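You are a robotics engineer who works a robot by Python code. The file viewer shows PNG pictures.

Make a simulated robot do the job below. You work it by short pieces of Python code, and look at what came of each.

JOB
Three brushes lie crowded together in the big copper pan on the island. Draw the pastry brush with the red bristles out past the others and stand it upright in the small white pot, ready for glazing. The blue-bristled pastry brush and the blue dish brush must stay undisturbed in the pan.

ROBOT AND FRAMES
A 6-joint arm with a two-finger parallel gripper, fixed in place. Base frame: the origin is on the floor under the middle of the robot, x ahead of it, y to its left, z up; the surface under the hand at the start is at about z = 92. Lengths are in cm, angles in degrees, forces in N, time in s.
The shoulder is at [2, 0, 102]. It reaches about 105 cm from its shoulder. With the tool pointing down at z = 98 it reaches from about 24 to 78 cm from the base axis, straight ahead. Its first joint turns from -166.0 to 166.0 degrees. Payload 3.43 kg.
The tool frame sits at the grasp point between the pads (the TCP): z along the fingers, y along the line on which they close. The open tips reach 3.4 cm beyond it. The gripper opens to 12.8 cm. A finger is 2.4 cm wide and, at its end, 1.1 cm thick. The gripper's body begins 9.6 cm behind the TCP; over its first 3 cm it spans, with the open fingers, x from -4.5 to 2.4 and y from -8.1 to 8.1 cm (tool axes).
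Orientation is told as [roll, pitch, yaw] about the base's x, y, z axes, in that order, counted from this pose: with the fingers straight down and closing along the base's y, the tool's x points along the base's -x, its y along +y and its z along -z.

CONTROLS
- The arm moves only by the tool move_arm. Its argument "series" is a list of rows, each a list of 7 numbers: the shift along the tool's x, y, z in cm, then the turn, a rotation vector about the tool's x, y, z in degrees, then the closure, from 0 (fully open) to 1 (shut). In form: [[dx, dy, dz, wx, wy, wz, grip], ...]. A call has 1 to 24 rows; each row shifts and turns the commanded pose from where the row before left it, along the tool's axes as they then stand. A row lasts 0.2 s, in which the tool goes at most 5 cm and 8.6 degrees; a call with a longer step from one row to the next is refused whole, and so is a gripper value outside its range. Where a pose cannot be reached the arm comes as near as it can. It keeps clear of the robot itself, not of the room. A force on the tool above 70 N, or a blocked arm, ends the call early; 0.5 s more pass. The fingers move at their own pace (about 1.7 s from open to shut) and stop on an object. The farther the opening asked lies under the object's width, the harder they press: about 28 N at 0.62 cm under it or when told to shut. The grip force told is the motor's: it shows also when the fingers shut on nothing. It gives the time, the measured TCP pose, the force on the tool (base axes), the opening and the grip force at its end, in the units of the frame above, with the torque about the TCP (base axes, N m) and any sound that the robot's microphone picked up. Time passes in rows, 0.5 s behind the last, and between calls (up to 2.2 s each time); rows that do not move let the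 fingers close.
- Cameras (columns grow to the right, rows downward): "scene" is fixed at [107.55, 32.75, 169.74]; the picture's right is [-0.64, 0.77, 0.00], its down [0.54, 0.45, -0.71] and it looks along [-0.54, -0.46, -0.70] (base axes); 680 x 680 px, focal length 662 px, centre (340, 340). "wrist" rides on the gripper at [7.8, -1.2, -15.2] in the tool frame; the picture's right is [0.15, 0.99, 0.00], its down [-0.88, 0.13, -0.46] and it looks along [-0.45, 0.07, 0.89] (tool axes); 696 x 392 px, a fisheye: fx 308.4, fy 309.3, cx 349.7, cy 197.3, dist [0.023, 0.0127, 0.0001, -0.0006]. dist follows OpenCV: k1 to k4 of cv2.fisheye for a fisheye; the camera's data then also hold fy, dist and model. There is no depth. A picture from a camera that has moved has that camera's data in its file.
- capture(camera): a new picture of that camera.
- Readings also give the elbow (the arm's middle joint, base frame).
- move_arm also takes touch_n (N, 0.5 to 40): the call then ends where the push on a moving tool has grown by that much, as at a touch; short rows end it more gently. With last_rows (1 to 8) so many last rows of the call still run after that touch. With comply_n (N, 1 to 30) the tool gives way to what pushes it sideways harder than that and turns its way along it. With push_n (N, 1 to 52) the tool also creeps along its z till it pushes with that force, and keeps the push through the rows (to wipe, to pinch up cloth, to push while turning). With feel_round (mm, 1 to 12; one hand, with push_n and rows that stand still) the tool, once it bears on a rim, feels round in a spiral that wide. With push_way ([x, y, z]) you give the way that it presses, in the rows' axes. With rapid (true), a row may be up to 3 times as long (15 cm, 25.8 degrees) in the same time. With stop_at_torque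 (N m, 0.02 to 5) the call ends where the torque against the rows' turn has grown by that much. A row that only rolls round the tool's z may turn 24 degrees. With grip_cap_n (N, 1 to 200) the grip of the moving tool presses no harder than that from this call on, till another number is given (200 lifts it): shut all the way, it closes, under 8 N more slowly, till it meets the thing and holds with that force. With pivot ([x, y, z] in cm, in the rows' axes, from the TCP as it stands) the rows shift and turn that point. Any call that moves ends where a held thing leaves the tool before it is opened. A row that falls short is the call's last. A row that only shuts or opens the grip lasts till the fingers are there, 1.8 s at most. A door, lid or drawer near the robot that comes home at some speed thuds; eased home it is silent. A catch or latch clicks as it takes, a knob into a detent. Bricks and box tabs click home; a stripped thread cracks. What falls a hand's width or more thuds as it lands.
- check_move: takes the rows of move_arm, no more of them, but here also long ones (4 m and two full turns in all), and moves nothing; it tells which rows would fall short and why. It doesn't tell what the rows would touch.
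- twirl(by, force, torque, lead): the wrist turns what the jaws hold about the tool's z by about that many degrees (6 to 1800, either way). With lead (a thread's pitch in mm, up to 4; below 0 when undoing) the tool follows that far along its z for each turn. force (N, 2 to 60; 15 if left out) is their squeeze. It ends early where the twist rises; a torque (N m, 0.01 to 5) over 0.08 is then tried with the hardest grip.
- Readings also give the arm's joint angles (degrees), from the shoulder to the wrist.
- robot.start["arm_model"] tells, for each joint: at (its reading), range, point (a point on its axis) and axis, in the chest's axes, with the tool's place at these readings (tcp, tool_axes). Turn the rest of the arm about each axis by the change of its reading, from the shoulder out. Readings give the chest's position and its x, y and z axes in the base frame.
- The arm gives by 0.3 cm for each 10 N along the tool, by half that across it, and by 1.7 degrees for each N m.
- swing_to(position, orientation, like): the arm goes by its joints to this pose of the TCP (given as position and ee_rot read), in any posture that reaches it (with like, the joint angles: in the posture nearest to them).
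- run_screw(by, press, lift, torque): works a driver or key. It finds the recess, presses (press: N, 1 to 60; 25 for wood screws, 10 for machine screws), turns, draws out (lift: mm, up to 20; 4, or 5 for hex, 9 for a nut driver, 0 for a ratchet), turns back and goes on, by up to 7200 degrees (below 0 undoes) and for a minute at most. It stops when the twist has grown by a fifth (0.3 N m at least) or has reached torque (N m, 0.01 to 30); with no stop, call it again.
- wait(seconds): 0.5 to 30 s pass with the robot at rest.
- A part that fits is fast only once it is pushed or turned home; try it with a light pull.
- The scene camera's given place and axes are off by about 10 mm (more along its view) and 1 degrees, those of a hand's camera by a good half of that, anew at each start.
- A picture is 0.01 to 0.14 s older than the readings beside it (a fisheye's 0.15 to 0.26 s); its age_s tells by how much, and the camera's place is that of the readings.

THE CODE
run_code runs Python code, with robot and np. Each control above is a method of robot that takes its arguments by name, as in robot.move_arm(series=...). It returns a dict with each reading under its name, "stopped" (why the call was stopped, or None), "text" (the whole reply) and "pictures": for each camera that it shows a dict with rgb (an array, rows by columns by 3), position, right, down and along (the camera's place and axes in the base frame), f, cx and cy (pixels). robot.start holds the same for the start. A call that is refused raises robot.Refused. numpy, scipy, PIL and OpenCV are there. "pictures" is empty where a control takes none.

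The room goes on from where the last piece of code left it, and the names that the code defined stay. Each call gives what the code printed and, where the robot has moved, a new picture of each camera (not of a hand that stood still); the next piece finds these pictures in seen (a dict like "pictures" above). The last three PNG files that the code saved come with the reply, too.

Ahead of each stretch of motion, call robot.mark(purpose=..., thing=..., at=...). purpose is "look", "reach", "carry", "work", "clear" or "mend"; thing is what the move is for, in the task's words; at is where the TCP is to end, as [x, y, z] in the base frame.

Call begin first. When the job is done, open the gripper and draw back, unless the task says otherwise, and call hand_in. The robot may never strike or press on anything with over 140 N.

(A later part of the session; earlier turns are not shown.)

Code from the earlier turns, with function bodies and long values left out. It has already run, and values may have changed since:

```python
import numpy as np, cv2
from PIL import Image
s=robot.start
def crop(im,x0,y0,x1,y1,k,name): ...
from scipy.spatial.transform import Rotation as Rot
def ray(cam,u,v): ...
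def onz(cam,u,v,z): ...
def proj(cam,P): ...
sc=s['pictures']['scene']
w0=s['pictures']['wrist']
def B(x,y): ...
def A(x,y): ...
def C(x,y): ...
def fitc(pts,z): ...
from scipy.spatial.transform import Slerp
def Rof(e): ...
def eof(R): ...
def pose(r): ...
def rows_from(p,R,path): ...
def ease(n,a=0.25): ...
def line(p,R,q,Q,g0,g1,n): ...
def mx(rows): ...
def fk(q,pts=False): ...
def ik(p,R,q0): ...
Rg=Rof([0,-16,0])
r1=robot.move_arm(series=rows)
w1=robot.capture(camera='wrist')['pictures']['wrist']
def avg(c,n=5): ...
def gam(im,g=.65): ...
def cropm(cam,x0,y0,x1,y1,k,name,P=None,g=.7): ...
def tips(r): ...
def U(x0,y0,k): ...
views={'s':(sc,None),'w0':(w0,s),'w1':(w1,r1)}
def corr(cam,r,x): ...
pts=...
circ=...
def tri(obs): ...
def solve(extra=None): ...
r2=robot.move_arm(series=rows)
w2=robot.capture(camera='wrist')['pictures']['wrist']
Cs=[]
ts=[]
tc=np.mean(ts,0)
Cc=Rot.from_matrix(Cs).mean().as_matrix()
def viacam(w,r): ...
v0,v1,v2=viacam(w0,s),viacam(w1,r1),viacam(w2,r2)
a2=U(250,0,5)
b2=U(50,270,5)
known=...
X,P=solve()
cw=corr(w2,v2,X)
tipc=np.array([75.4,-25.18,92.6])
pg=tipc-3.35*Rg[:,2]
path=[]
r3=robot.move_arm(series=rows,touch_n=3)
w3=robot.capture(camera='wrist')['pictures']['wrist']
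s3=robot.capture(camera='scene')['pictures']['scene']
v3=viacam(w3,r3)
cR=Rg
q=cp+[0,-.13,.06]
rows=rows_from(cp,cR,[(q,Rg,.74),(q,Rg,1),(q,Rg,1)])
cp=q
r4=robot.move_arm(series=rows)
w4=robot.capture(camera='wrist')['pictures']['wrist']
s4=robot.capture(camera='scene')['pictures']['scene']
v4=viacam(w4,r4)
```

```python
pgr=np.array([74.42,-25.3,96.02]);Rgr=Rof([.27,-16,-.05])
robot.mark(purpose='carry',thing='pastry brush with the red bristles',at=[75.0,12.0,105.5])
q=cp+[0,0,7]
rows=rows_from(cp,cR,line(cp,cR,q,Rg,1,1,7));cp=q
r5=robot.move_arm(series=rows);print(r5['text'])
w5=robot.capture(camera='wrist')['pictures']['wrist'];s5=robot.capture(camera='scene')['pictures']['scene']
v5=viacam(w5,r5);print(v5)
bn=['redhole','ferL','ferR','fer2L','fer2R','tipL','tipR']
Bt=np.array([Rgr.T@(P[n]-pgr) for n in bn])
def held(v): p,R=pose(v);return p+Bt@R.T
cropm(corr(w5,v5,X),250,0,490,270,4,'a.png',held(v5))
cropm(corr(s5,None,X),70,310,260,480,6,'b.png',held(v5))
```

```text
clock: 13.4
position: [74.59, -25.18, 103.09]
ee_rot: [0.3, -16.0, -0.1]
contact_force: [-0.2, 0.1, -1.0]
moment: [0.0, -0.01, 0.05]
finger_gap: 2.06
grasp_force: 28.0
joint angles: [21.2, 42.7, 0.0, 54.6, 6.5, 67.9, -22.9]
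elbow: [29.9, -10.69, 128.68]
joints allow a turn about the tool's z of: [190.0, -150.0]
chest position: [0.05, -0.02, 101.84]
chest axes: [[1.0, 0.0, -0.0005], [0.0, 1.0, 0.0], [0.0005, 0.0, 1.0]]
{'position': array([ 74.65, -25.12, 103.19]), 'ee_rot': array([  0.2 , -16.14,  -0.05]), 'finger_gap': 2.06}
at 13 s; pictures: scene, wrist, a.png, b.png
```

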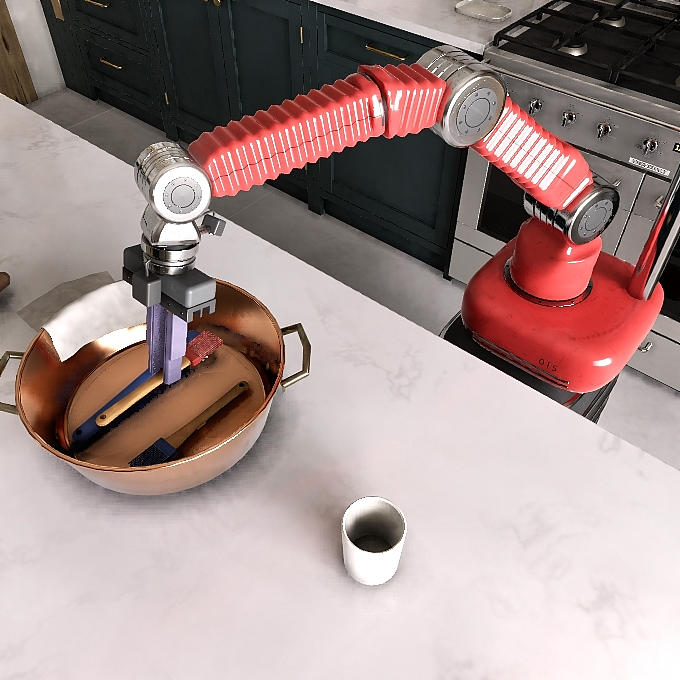

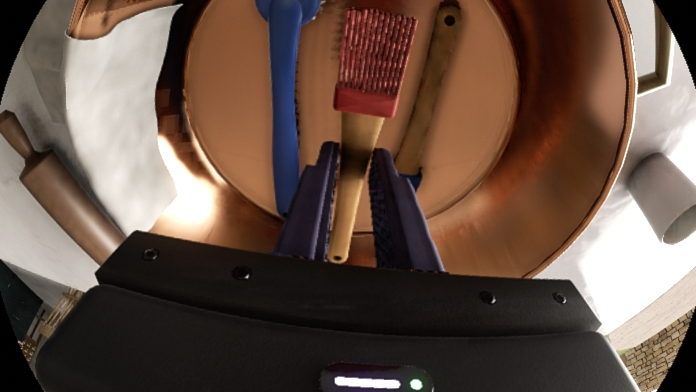

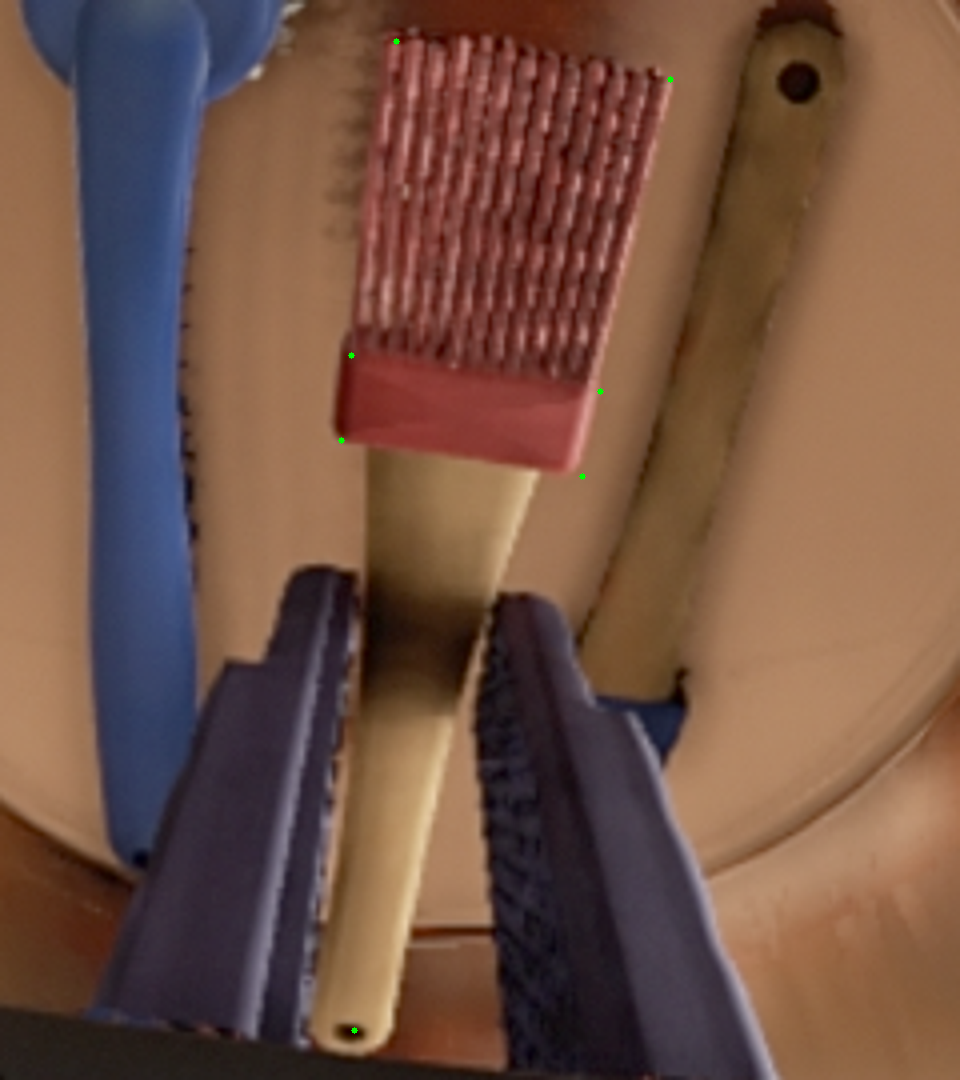

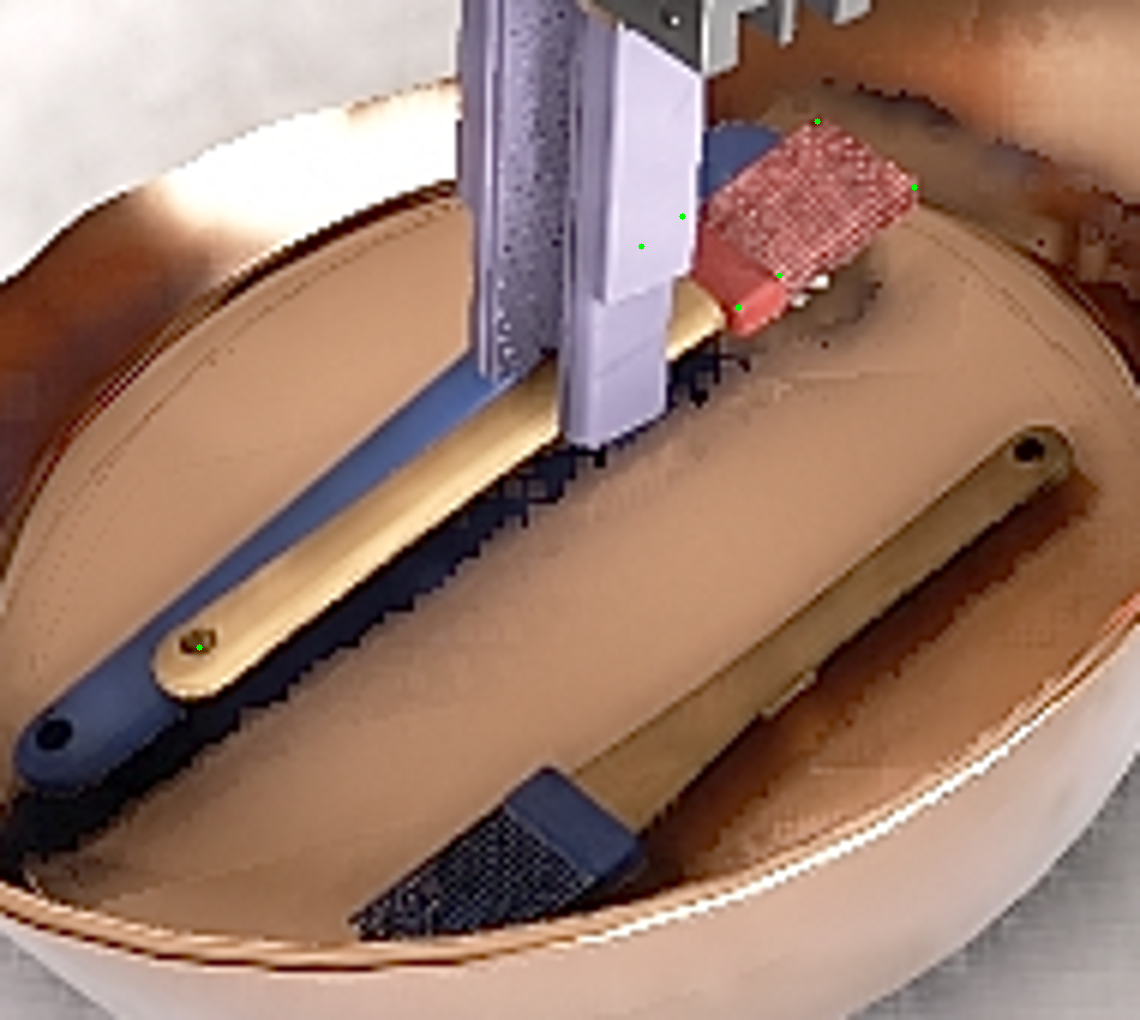

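```python
cp=np.array([74.52,-25.25,103.07]);cR=Rof([.2,-16,-.05])
Et=Rgr.T@(np.array([86.65,-25.2,92.85])-pgr);Ht=Rgr.T@(np.array([65.9,-25.3,92.97])-pgr)
ax=(Ht-Et)/np.linalg.norm(Ht-Et)
def Rfinal(phi,th,ax):
    u=np.array([np.cos(np.radians(phi)),np.sin(np.radians(phi)),0]);up=u*np.sin(np.radians(th))+np.array([0,0,np.cos(np.radians(th))])
    n=u-up*(u@up);n/=np.linalg.norm(n)
    nt=np.array([0,0,1.])-ax*ax[2];nt/=np.linalg.norm(nt)
    return np.c_[up,n,np.cross(up,n)]@np.c_[ax,nt,np.cross(ax,nt)].T,u
Rf,uf=Rfinal(40,11,ax);pot=np.array([74.97,11.97,0])
ph=pot+[0,0,103.5]+.6*uf-Rf@Et;print(ph,eof(Rf),Rf[:,2])
n=24;sl=Slerp([0,1],Rot.from_matrix([cR,Rf]))
K=[cp,cp+[-2,0,17],np.array([62,-20,119]),np.array([62,-4,121]),ph+[-2,-2,4],ph]
from math import comb
def bez(K,u): m=len(K)-1;return sum(comb(m,i)*u**i*(1-u)**(m-i)*np.array(k,float) for i,k in enumerate(K))
path=[(bez(K,min(u,1)),sl(min(w,1)).as_matrix(),1) for u,w in zip(ease(n,.15),ease(n,.3))]
qq=r5['joint angles']
for a,b,g in path:
    qq,e=ik(a,b,qq);E=a+b@Et;H=a+b@Ht
    print(qq.round(0),round(e,2),'foot',E.round(1),round(np.linalg.norm(E[:2]-X[20:22]),1),'head',H.round(1))
rows=rows_from(cp,cR,path);print(mx(rows));print(robot.check_move(series=rows)['text'])
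cs=corr(sc,None,X)
print('floor of pot',[ (z,np.linalg.norm(onz(cs,*C(410,440),z)[:2]-pot[:2])) for z in (92,92.4,92.8,93.2)])
print('inner rim',[np.linalg.norm(onz(cs,*C(*p),100.6)[:2]-pot[:2]) for p in [(198,360),(680,380),(450,581),(560,190),(270,510)]])
```

```text
[ 74.87  11.93 116.11] [  -0.5    62.67 -140.57] [ 0.68  0.57 -0.46]
[ 21.  43.   0.  54.   7.  69. -22.] 0.0 foot [ 86.6 -25.3 100.7] 10.6 head [ 65.9 -25.1 100.9]
[ 22.  43.   0.  50.   7.  73. -20.] 0.0 foot [ 86.2 -25.5 102.7] 10.2 head [ 65.5 -24.7 103.2]
[ 22.  43.   0.  46.   9.  79. -16.] 0.0 foot [ 85.4 -25.7 105.2] 9.3 head [ 64.7 -23.8 106.1]
[ 23.  43.   0.  43.  10.  84. -12.] 0.0 foot [ 84.2 -25.8 107.4] 8.1 head [ 63.7 -22.5 108.9]
[23. 42.  0. 41. 13. 88. -6.] 0.0 foot [ 82.8 -25.7 109. ] 6.8 head [ 62.8 -20.7 111.3]
[24. 41.  0. 40. 15. 92.  1.] 0.0 foot [ 81.3 -25.3 110.1] 5.3 head [ 61.9 -18.6 113.4]
[24. 40.  0. 42. 19. 93.  7.] 0.0 foot [ 79.7 -24.6 110.7] 3.9 head [ 61.2 -16.3 115.3]
[24. 37.  0. 45. 22. 94. 14.] 0.0 foot [ 78.1 -23.5 111.1] 3.3 head [ 60.8 -13.8 116.9]
[24. 35.  0. 49. 25. 93. 21.] 0.0 foot [ 76.7 -22.  111.2] 4.1 head [ 60.6 -11.1 118.4]
[24. 32.  0. 53. 29. 92. 28.] 0.0 foot [ 75.3 -20.2 111. ] 5.9 head [ 60.7  -8.4 119.8]
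[23. 30.  0. 58. 32. 90. 35.] 0.0 foot [ 74.2 -18.1 110.8] 8.2 head [ 61.1  -5.6 121. ]
[22. 27.  0. 63. 36. 87. 41.] 0.0 foot [ 73.3 -15.6 110.4] 10.8 head [ 61.9  -2.8 122.1]
[21. 25.  0. 67. 39. 84. 48.] 0.0 foot [ 72.6 -12.9 109.9] 13.6 head [ 62.9  -0.1 123. ]
[19. 23.  0. 71. 43. 80. 54.] 0.0 foot [ 72.1 -10.  109.4] 16.5 head [ 64.2   2.6 123.9]
[18. 21.  0. 75. 46. 75. 60.] 0.0 foot [ 71.9  -7.  108.8] 19.5 head [ 65.8   5.  124.6]
[16. 20.  0. 79. 50. 70. 66.] 0.0 foot [ 71.9  -3.9 108.2] 22.6 head [ 67.6   7.3 125.2]
[13. 19.  0. 82. 53. 65. 71.] 0.0 foot [ 72.2  -0.8 107.6] 25.6 head [ 69.5   9.3 125.6]
[11. 18.  0. 85. 57. 60. 77.] 0.0 foot [ 72.6   2.3 107. ] 28.6 head [ 71.4  11.  125.8]
[ 9. 18.  0. 87. 60. 54. 81.] 0.0 foot [ 73.2   5.2 106.3] 31.4 head [ 73.3  12.4 125.8]
[ 7. 18.  0. 89. 64. 49. 85.] 0.0 foot [ 73.8   7.8 105.6] 33.9 head [ 75.1  13.5 125.5]
[ 5. 18.  0. 90. 67. 45. 88.] 0.0 foot [ 74.5   9.9 104.9] 36.0 head [ 76.6  14.3 125.1]
[ 3. 19.  0. 91. 69. 42. 90.] 0.0 foot [ 75.1  11.4 104.2] 37.4 head [ 77.7  14.8 124.5]
[ 3. 19.  0. 91. 71. 40. 90.] 0.0 foot [ 75.4  12.1 103.7] 38.2 head [ 78.3  14.9 124.1]
[ 2. 19.  0. 92. 72. 39. 90.] 0.0 foot [ 75.4  12.4 103.5] 38.4 head [ 78.5  14.9 123.9]
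(np.float64(2.838871092620086), np.float64(7.955298189111109))
every row is in reach
floor of pot [(92, np.float64(3.1455559913469227)), (92.4, np.float64(2.938303026240771)), (92.8, np.float64(2.7311500106919255)), (93.2, np.float64(2.5241215532059855))]
inner rim [np.float64(3.411547256967741), np.float64(3.5622003043562778), np.float64(3.436711330507772), np.float64(3.351407439545341), np.float64(3.378765194167564)]
at 13 s; pictures: scene, wrist
```

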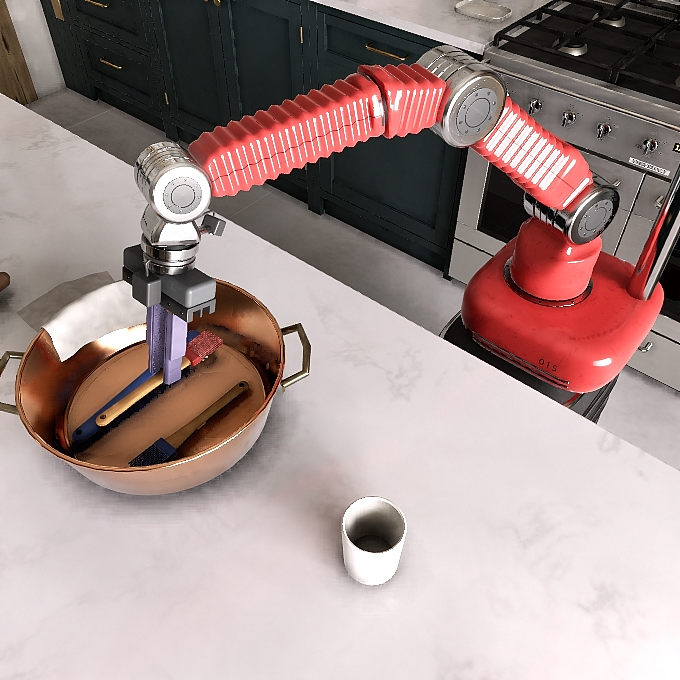

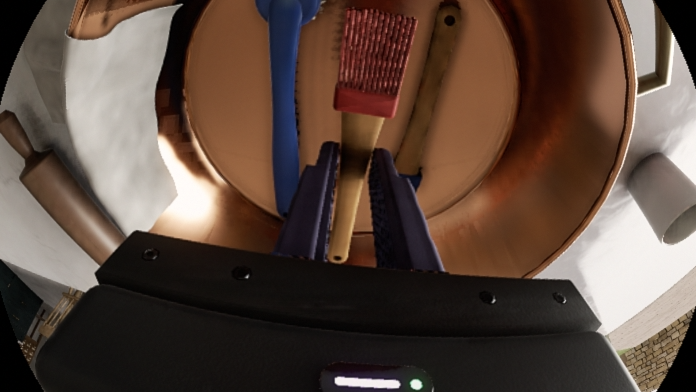

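```python
r6=robot.move_arm(series=rows);print(r6['text'])
cp,cR=ph,Rf
w6=robot.capture(camera='wrist')['pictures']['wrist'];s6=robot.capture(camera='scene')['pictures']['scene']
v6=viacam(w6,r6);print(v6)
def ring(c,z,r): return np.array([[c[0]+r*np.cos(t),c[1]+r*np.sin(t),z] for t in np.arange(16)*np.pi/8])
p,R=pose(v6)
cropm(corr(w6,v6,X),250,0,490,280,4,'a.png',np.vstack([held(v6),p+R@Et,ring(pot,100.6,3.73)]))
cropm(corr(s6,None,X),310,370,480,600,5,'b.png',np.vstack([held(v6),p+R@Et,ring(pot,100.6,3.73),tips(v6)]),g=1)
```

```text
clock: 18.5
position: [74.71, 11.91, 116.08]
ee_rot: [-0.3, 62.8, -140.4]
contact_force: [0.3, -1.0, -0.5]
moment: [-0.01, -0.01, 0.0]
finger_gap: 2.06
grasp_force: 28.6
joint angles: [2.5, 19.0, 0.0, 92.1, 72.4, 39.1, 89.7]
elbow: [18.83, -0.74, 138.56]
joints allow a turn about the tool's z of: [80.0, -260.0]
chest position: [0.04, -0.02, 101.84]
chest axes: [[1.0, 0.0, -0.0004], [0.0, 1.0, 0.0], [0.0004, 0.0, 1.0]]
{'position': array([ 74.98,  11.75, 116.04]), 'ee_rot': array([  -0.4 ,   62.78, -140.5 ]), 'finger_gap': 2.06}
at 19 s; pictures: scene, wrist, a.png, b.png
```

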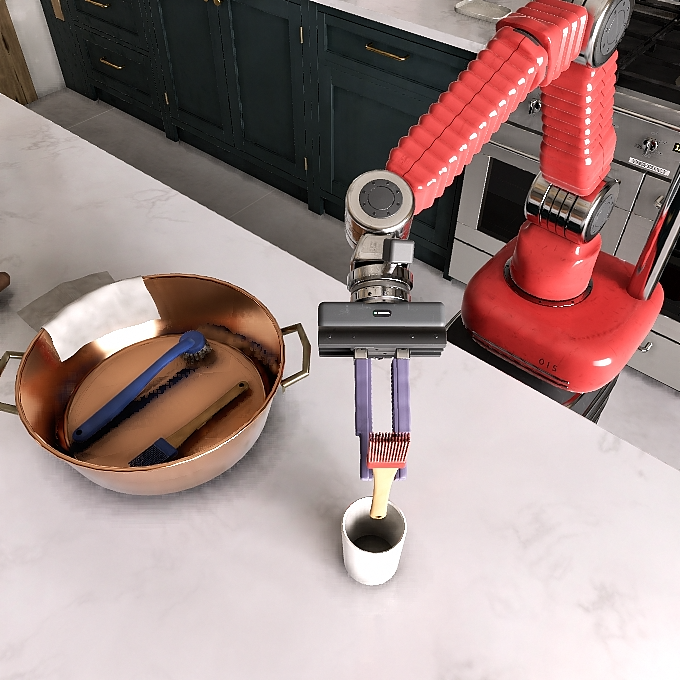

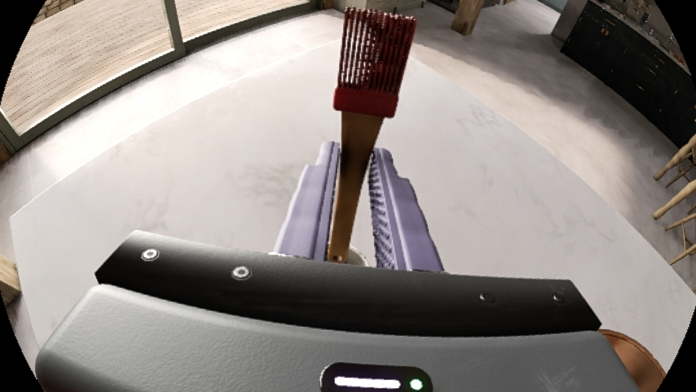

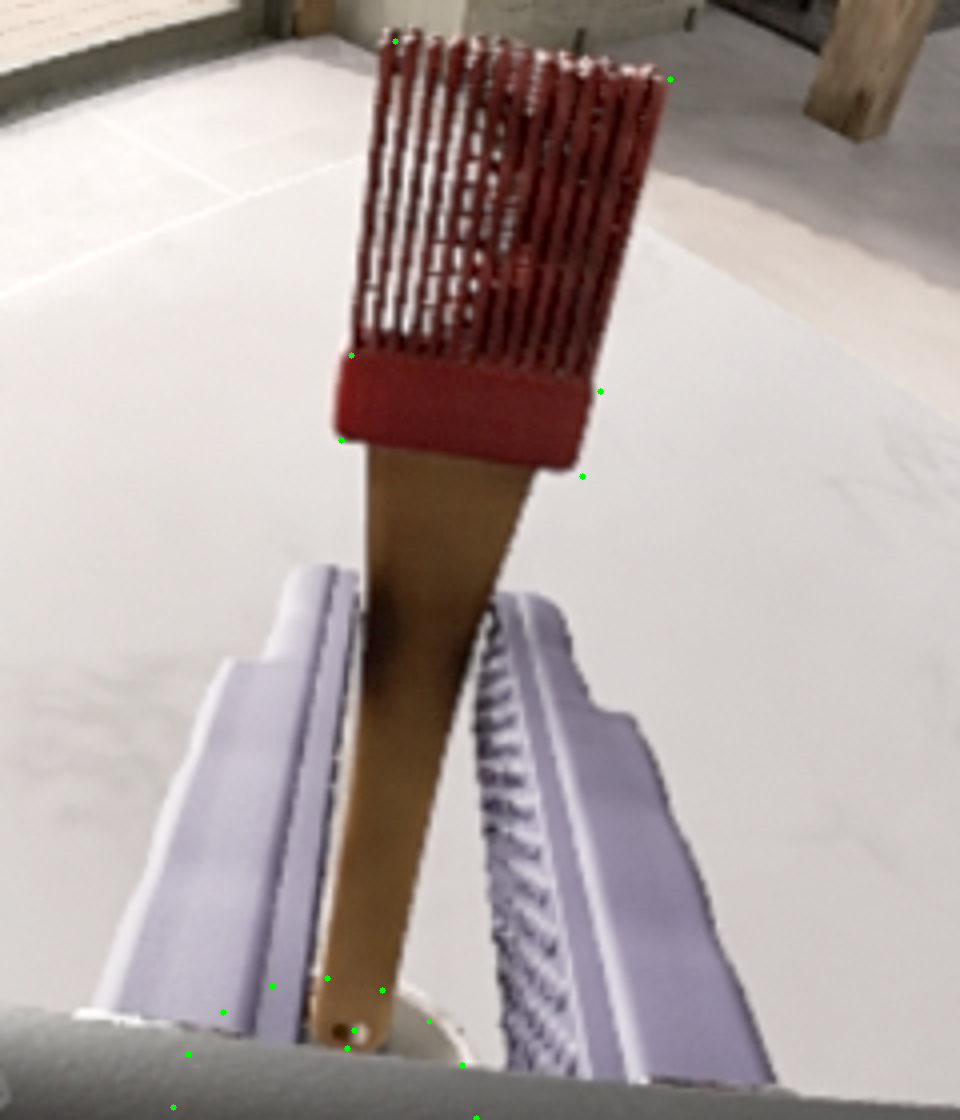

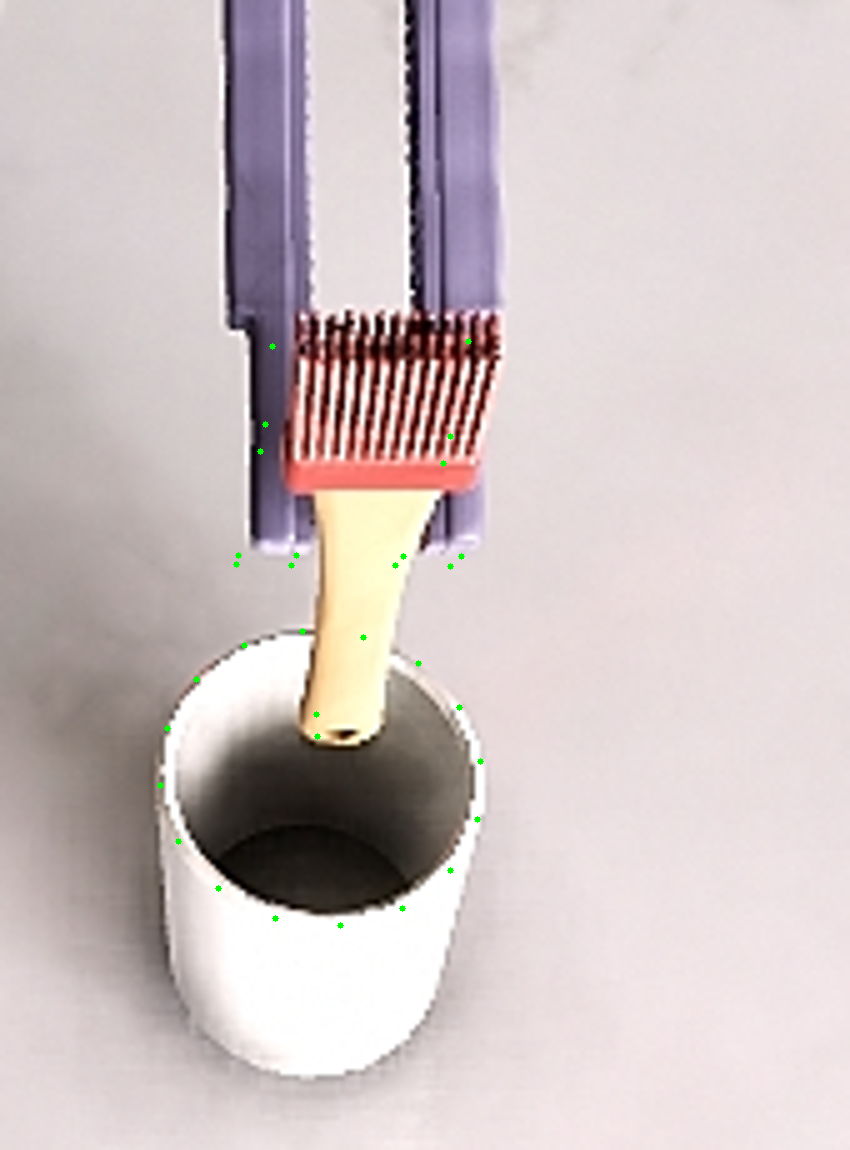

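```python
def meanpose(r,w):
    v=viacam(w,r);return dict(position=(np.array(r['position'])+v['position'])/2,ee_rot=eof(Rot.from_matrix([pose(r)[1],pose(v)[1]]).mean().as_matrix()),finger_gap=r['finger_gap'])
def camfrom(w,m):
    c=dict(w);p,R=pose(m);c['position']=p+R@tc;c['right'],c['down'],c['along']=(R@Cc).T;return c
m0,m1,m2,m6=meanpose(s,w0),meanpose(r1,w1),meanpose(r2,w2),meanpose(r6,w6)
mp={id(v0):m0,id(v1):m1,id(v2):m2}
known=[(k[0],mp[id(k[1])],*k[2:]) for k in known]
views.update(w0=(camfrom(w0,m0),m0),w1=(camfrom(w1,m1),m1),w2=(camfrom(w2,m2),m2),w6=(camfrom(w6,m6),m6))
b6=U(310,370,5);a6=U(250,0,4)
known+=[('s',m6,1,-1,1,b6(252,554)),('s',m6,1,-1,0,b6(311,554)),('s',m6,-1,-1,0,b6(421,554)),('s',m6,-1,-1,1,b6(478,554))]
circ['potrim']+=[('w6',a6(*p)) for p in [(405,986),(440,1008),(465,1035),(477,1062)]]
X,P2=solve()
cs=corr(s6,None,X);cw=corr(*views['w6'],X)
p,R=pose(m6)
hole=tri([ray(cs,*b6(342,729)),ray(cw,*a6(350,1031))]);print(hole,R.T@(hole-p),Bt[0],Et,p+R@Et)
cropm(cw,310,225,390,275,12,'a.png',np.vstack([p+R@Et,ring(X[14:16],X[16],X[17])]))
cropm(cs,310,370,480,600,5,'b.png',np.vstack([held(m6),p+R@Et,ring(X[14:16],X[16],X[17]),tips(m6)]),g=1)
```

```text
rms 0.6200252599134182 2.367594105538231
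scene [-0.54 -0.22  0.97  1.32 -0.76 -0.13] wrist [-0.69  0.15 -0.14  0.46 -0.39  0.3 ] [3.29 1.13]
pot [ 75.15  11.87 100.63   3.73  92.05   3.46] [0.07 0.07 0.11 0.03 0.17 0.11]
pan [ 76.02 -26.11 102.7   17.86]
redhole [ 85.62 -25.26  93.11] [0.14 0.09 0.18]
ferL [ 71.53 -26.98  93.34] [0.1  0.07 0.2 ]
ferR [ 71.44 -23.55  93.51] [0.09 0.06 0.18]
fer2L [ 70.22 -27.01  93.31] [0.1  0.06 0.2 ]
fer2R [ 70.11 -23.6   93.5 ] [0.09 0.06 0.19]
tipL [ 65.92 -26.98  93.29] [0.08 0.06 0.22]
tipR [ 65.82 -23.58  93.14] [0.08 0.06 0.2 ]
bluehole [ 66.49 -20.02  93.26] [0.08 0.07 0.19]
dishneck [ 66.57 -30.8   95.78] [0.11 0.11 0.22]
h1 [ 57.25 -15.81 102.35] [0.08 0.1  0.18]
h1i [ 58.41 -15.44 101.81] [0.08 0.09 0.17]
h2 [ 60.36 -11.83 102.49] [0.09 0.11 0.16]
h3i [ 63.75  -9.65 102.01] [0.09 0.1  0.15]
clothrim [ 66.31 -40.9  103.27] [0.11 0.15 0.23]
clothc [ 66.72 -37.62  96.18] [0.1  0.16 0.27]
clotht [ 62.64 -58.79  92.07] [0.14 0.28 0.28]
clotht2 [ 79.28 -61.42  92.2 ] [0.15 0.25 0.23]
[ 75.52  12.47 103.92] [-10.37  -0.03   6.37] [-9.98  0.14  5.99] [-10.88   0.08   6.42] [ 75.44  12.27 103.44]
at 19 s; pictures: a.png, b.png
```

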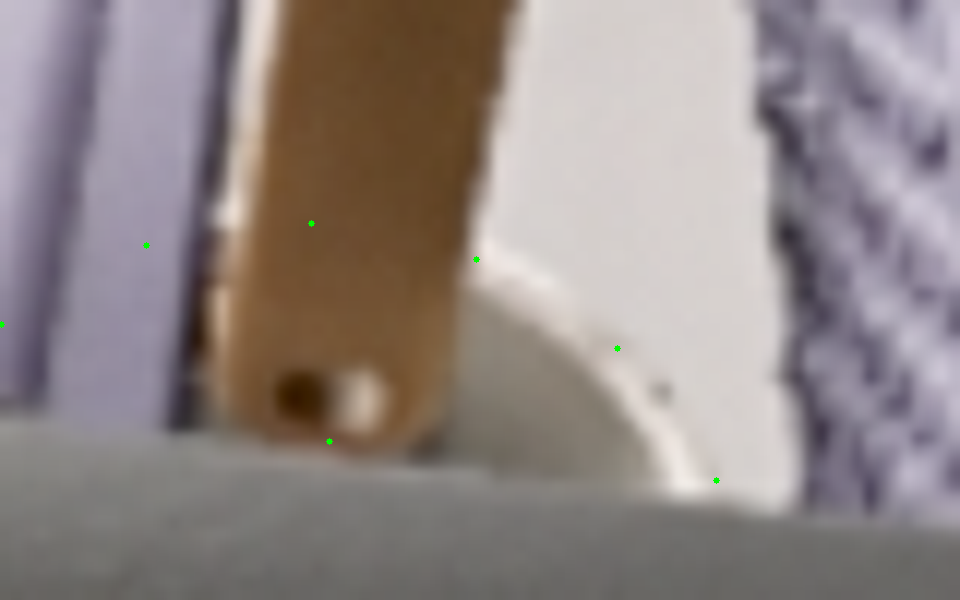

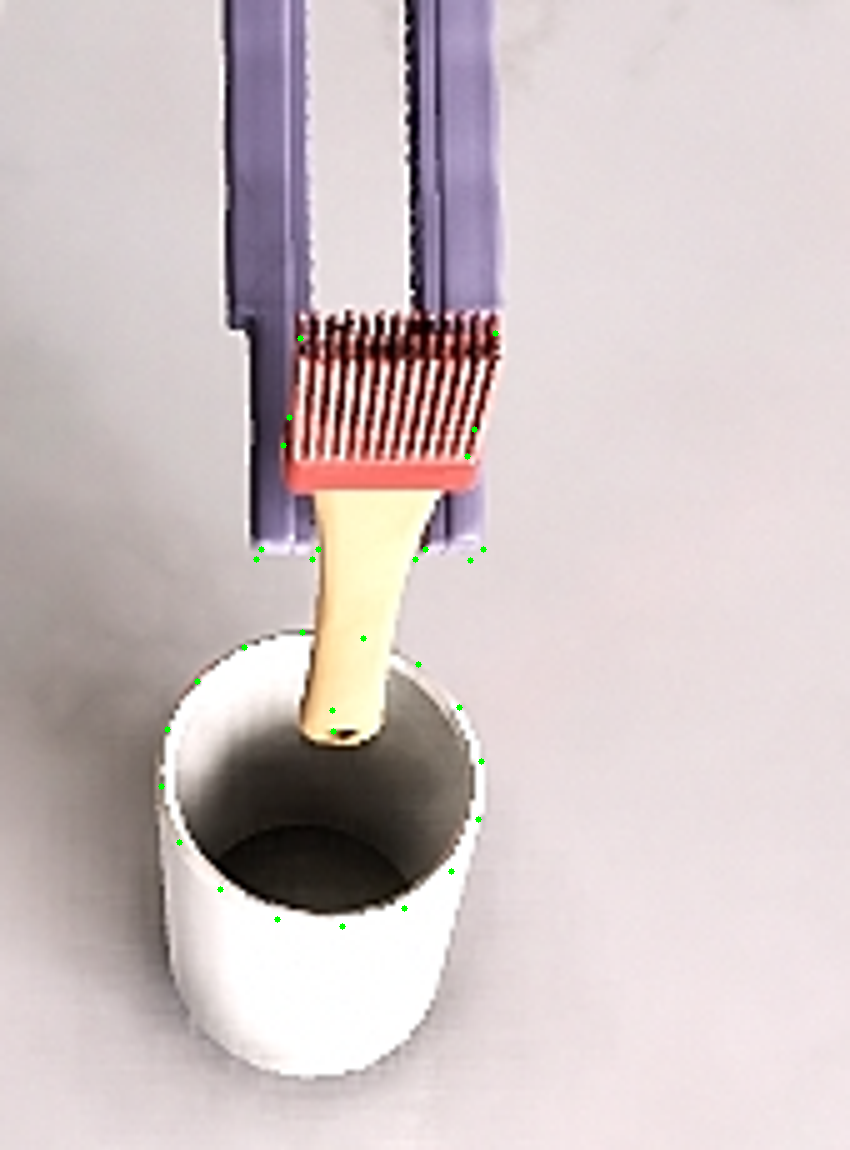

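```python
pot=np.array([75.15,11.87,0]);Et=np.array([-10.95,-.05,6.42])
cp=np.array([74.86,11.87,116.08]);cR=Rof([-.4,62.75,-140.5])
Rf=cR
q=pot+[0,0,94.3]+1.1*uf-Rf@Et
rows=rows_from(cp,cR,line(cp,cR,q,Rf,1,1,9));print(mx(rows),q)
robot.mark(purpose='carry',thing='pastry brush with the red bristles',at=[float(x) for x in q-[0,0,1.9]])
r7=robot.move_arm(series=rows);print(r7['text']);cp=q
if r7['stopped'] is None and np.linalg.norm(r7['contact_force'])<3.5:
    dz=np.cumsum([.4,.4,.3,.2]+[.1]*13)
    r8=robot.move_arm(series=rows_from(cp,cR,[(q-[0,0,d],Rf,1) for d in dz]),touch_n=2.5);print(r8['text'])
else: r8=r7
w8=robot.capture(camera='wrist')['pictures']['wrist'];s8=robot.capture(camera='scene')['pictures']['scene']
m8=meanpose(r8,w8);p,R=pose(m8);print(m8,p+R@Et)
cw=corr(camfrom(w8,m8),m8,X);cs=corr(s8,None,X)
cropm(cw,250,0,490,280,4,'a.png',np.vstack([held(m8),p+R@Et,ring(pot,100.6,3.73)]))
cropm(cs,310,400,480,600,5,'b.png',np.vstack([held(m8),p+R@Et,ring(pot,100.6,3.73)]),g=1)
```

```text
(np.float64(1.2313389590294554), np.float64(8.103370569581286e-15)) [ 75.52  12.06 106.97]
clock: 20.6
position: [75.47, 12.16, 106.86]
ee_rot: [-0.3, 62.8, -140.3]
contact_force: [-0.1, 1.3, -0.8]
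moment: [0.04, 0.01, -0.01]
finger_gap: 2.06
grasp_force: 28.1
joint angles: [2.2, 24.7, 0.0, 97.6, 86.7, 36.8, 71.7]
elbow: [22.36, -0.89, 136.52]
joints allow a turn about the tool's z of: [100.0, -240.0]
chest position: [0.04, -0.02, 101.84]
chest axes: [[1.0, 0.0, -0.0004], [0.0, 1.0, 0.0], [0.0004, 0.0, 1.0]]
clock: 24.3
position: [75.55, 12.13, 104.78]
ee_rot: [-0.4, 62.7, -140.5]
contact_force: [-0.3, 0.3, 1.5]
moment: [0.03, -0.02, -0.04]
finger_gap: 2.06
grasp_force: 28.5
joint angles: [2.3, 26.1, 0.0, 98.8, 90.2, 36.8, 67.4]
elbow: [23.21, -0.74, 135.91]
joints allow a turn about the tool's z of: [100.0, -240.0]
chest position: [0.04, -0.02, 101.84]
chest axes: [[1.0, 0.0, -0.0004], [0.0, 1.0, 0.0], [0.0004, 0.0, 1.0]]
stopped in row 16: the force on the tool changed by as much as was asked; the commanded pose now lies on the row's line, as far along as the tool got
{'position': array([ 75.6 ,  12.07, 104.78]), 'ee_rot': array([  -0.56,   62.8 , -140.61]), 'finger_gap': 2.06} [76.08 12.6  92.11]
at 24 s; pictures: scene, wrist, a.png, b.png
```

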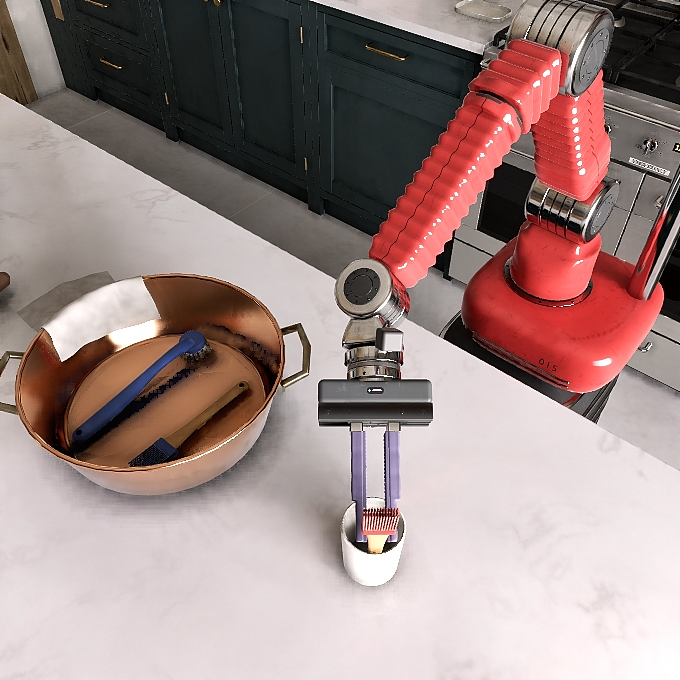

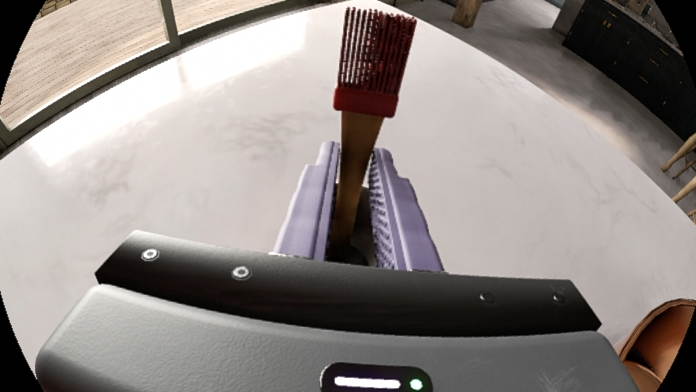

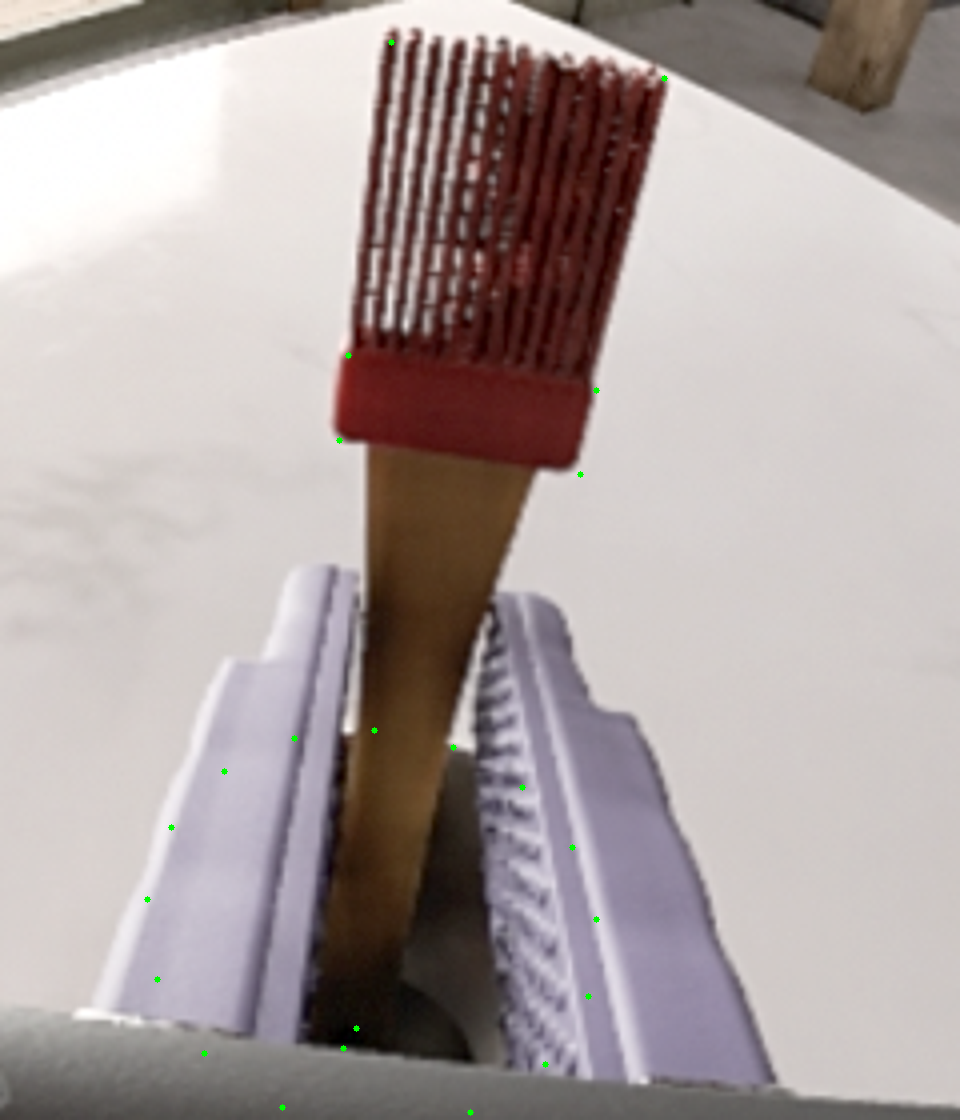

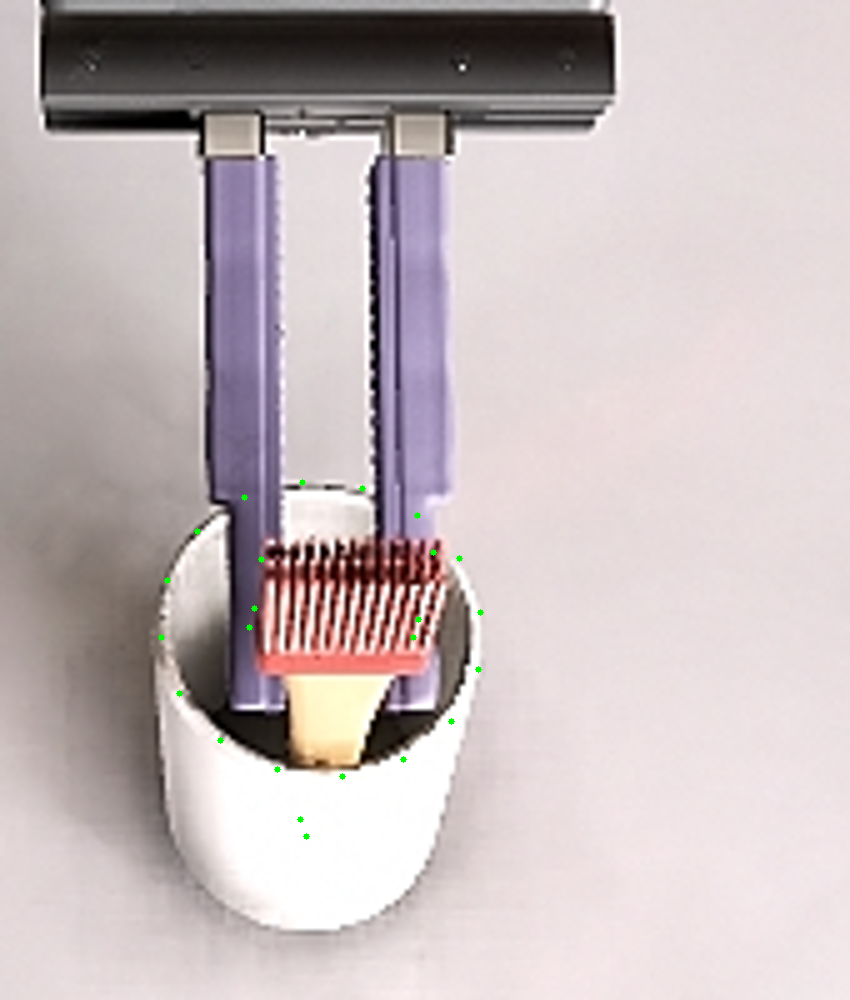

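```python
cp=np.array([75.55,12.1,104.8])
back=cp-13*cR[:,2]+[0,0,5]
robot.mark(purpose='clear',thing='pastry brush with the red bristles',at=[float(x) for x in back])
r9=robot.move_arm(series=[[0,0,0,0,0,0,g] for g in (.81,.77,.70)]);print(r9['text'])
w9=robot.capture(camera='wrist')['pictures']['wrist'];s9=robot.capture(camera='scene')['pictures']['scene']
m9=meanpose(r9,w9)
cw=corr(camfrom(w9,m9),m9,X);cs=corr(s9,None,X)
cropm(cw,250,0,490,280,4,'a.png',held(m9))
cropm(cs,310,400,480,600,5,'b.png',ring(pot,100.6,3.73),g=1)
```

```text
clock: 25.2
position: [75.59, 12.14, 104.69]
ee_rot: [-0.6, 62.8, -140.6]
contact_force: [0.0, -0.2, -1.0]
mean force: [0.04, 0.03, 0.57]
moment: [-0.01, 0.01, 0.0]
finger_gap: 3.81
grasp_force: 0.1
joint angles: [2.2, 26.1, 0.0, 98.7, 90.0, 36.8, 67.7]
elbow: [23.21, -0.74, 135.91]
joints allow a turn about the tool's z of: [100.0, -240.0]
chest position: [0.04, -0.02, 101.84]
chest axes: [[1.0, 0.0, -0.0004], [0.0, 1.0, 0.0], [0.0004, 0.0, 1.0]]
at 25 s; pictures: scene, wrist, a.png, b.png
```

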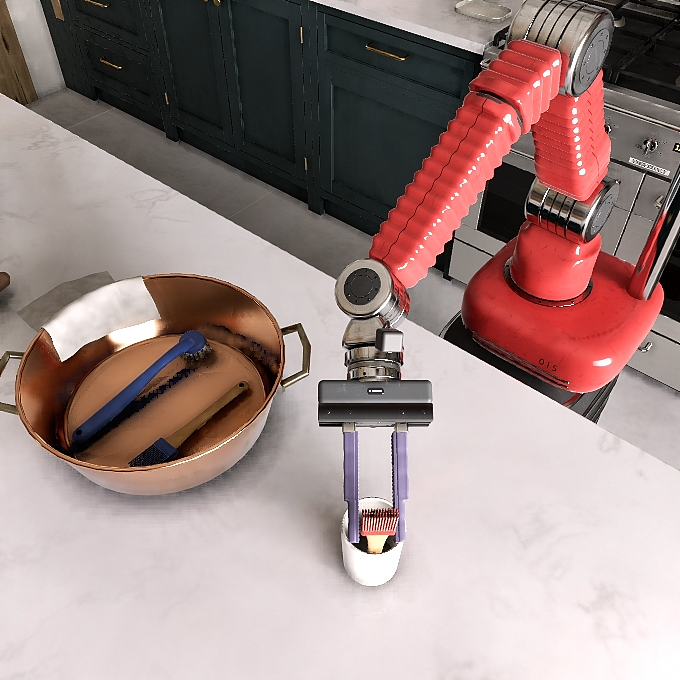

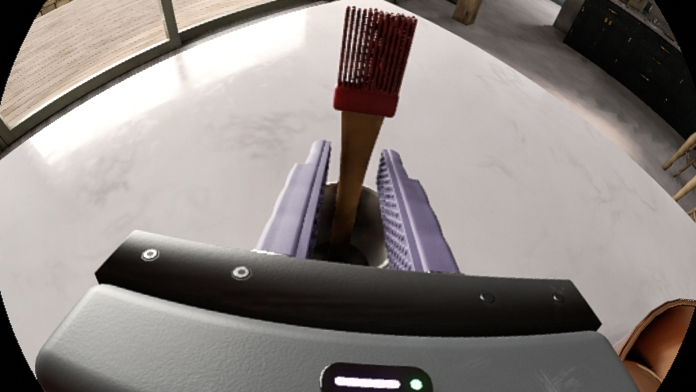

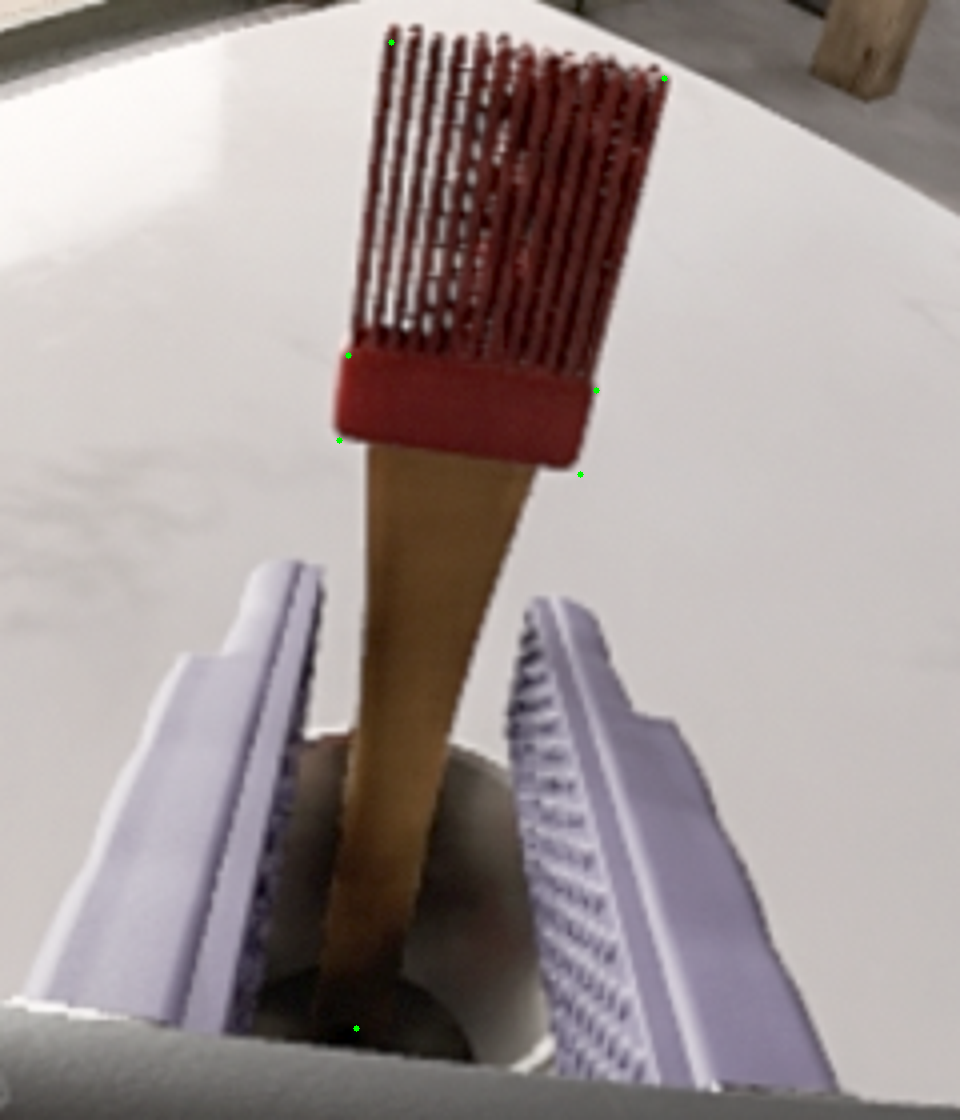

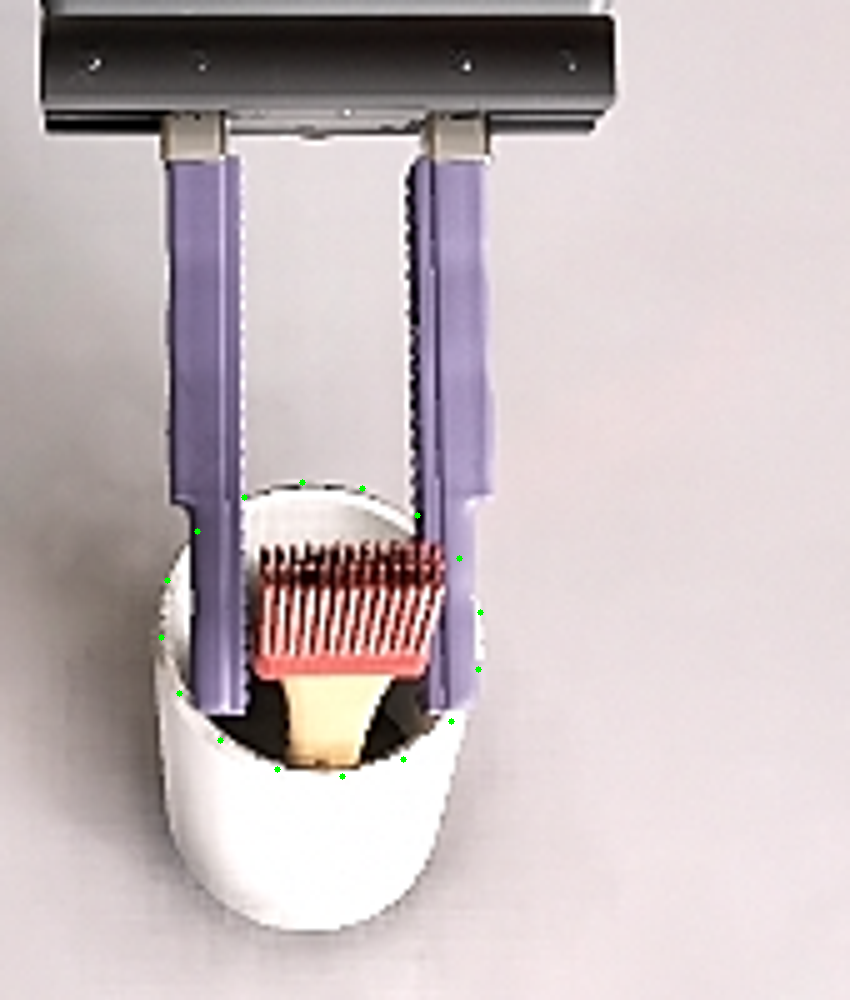

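```python
path=line(cp,cR,back,cR,.7,0,9)
rows=rows_from(cp,cR,[(a,b,max(0.,g)) for a,b,g in path]);rows[-1][6]=0;rows[-2][6]=0
ck=robot.check_move(series=rows)['text'];print(ck)
if 'every row' in ck:
    r10=robot.move_arm(series=rows);print(r10['text'])
    sa=robot.capture(camera='scene')['pictures']['scene']
    r11=robot.wait(seconds=3)
    sb=robot.capture(camera='scene')['pictures']['scene'];wb=robot.capture(camera='wrist')['pictures']['wrist']
    Image.fromarray(np.hstack([x['rgb'][480:600,330:420] for x in (s9,sa,sb)])).resize((1350,600),Image.BICUBIC).save('a.png')
    Image.fromarray(np.hstack([gam(x['rgb'][255:505,0:320]) for x in (sc,sb)])).resize((1600,625),Image.BICUBIC).save('b.png')
    cropm(wb,280,60,430,260,5,'c.png')
    print(r11['finger_gap'])
```

```text
every row is in reach
clock: 27.5
position: [66.35, 4.67, 115.7]
ee_rot: [-0.6, 62.8, -140.9]
contact_force: [-0.3, -0.6, 0.6]
moment: [-0.03, -0.04, 0.04]
finger_gap: 12.8
grasp_force: 0.1
joint angles: [11.4, 9.0, 0.0, 106.1, 75.5, 45.7, 80.9]
elbow: [12.1, -1.87, 140.86]
joints allow a turn about the tool's z of: [90.0, -250.0]
chest position: [0.03, -0.02, 101.84]
chest axes: [[1.0, 0.0, -0.0003], [0.0, 1.0, 0.0], [0.0003, 0.0, 1.0]]
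12.8
at 30 s; pictures: scene, wrist, a.png, b.png, c.png
```

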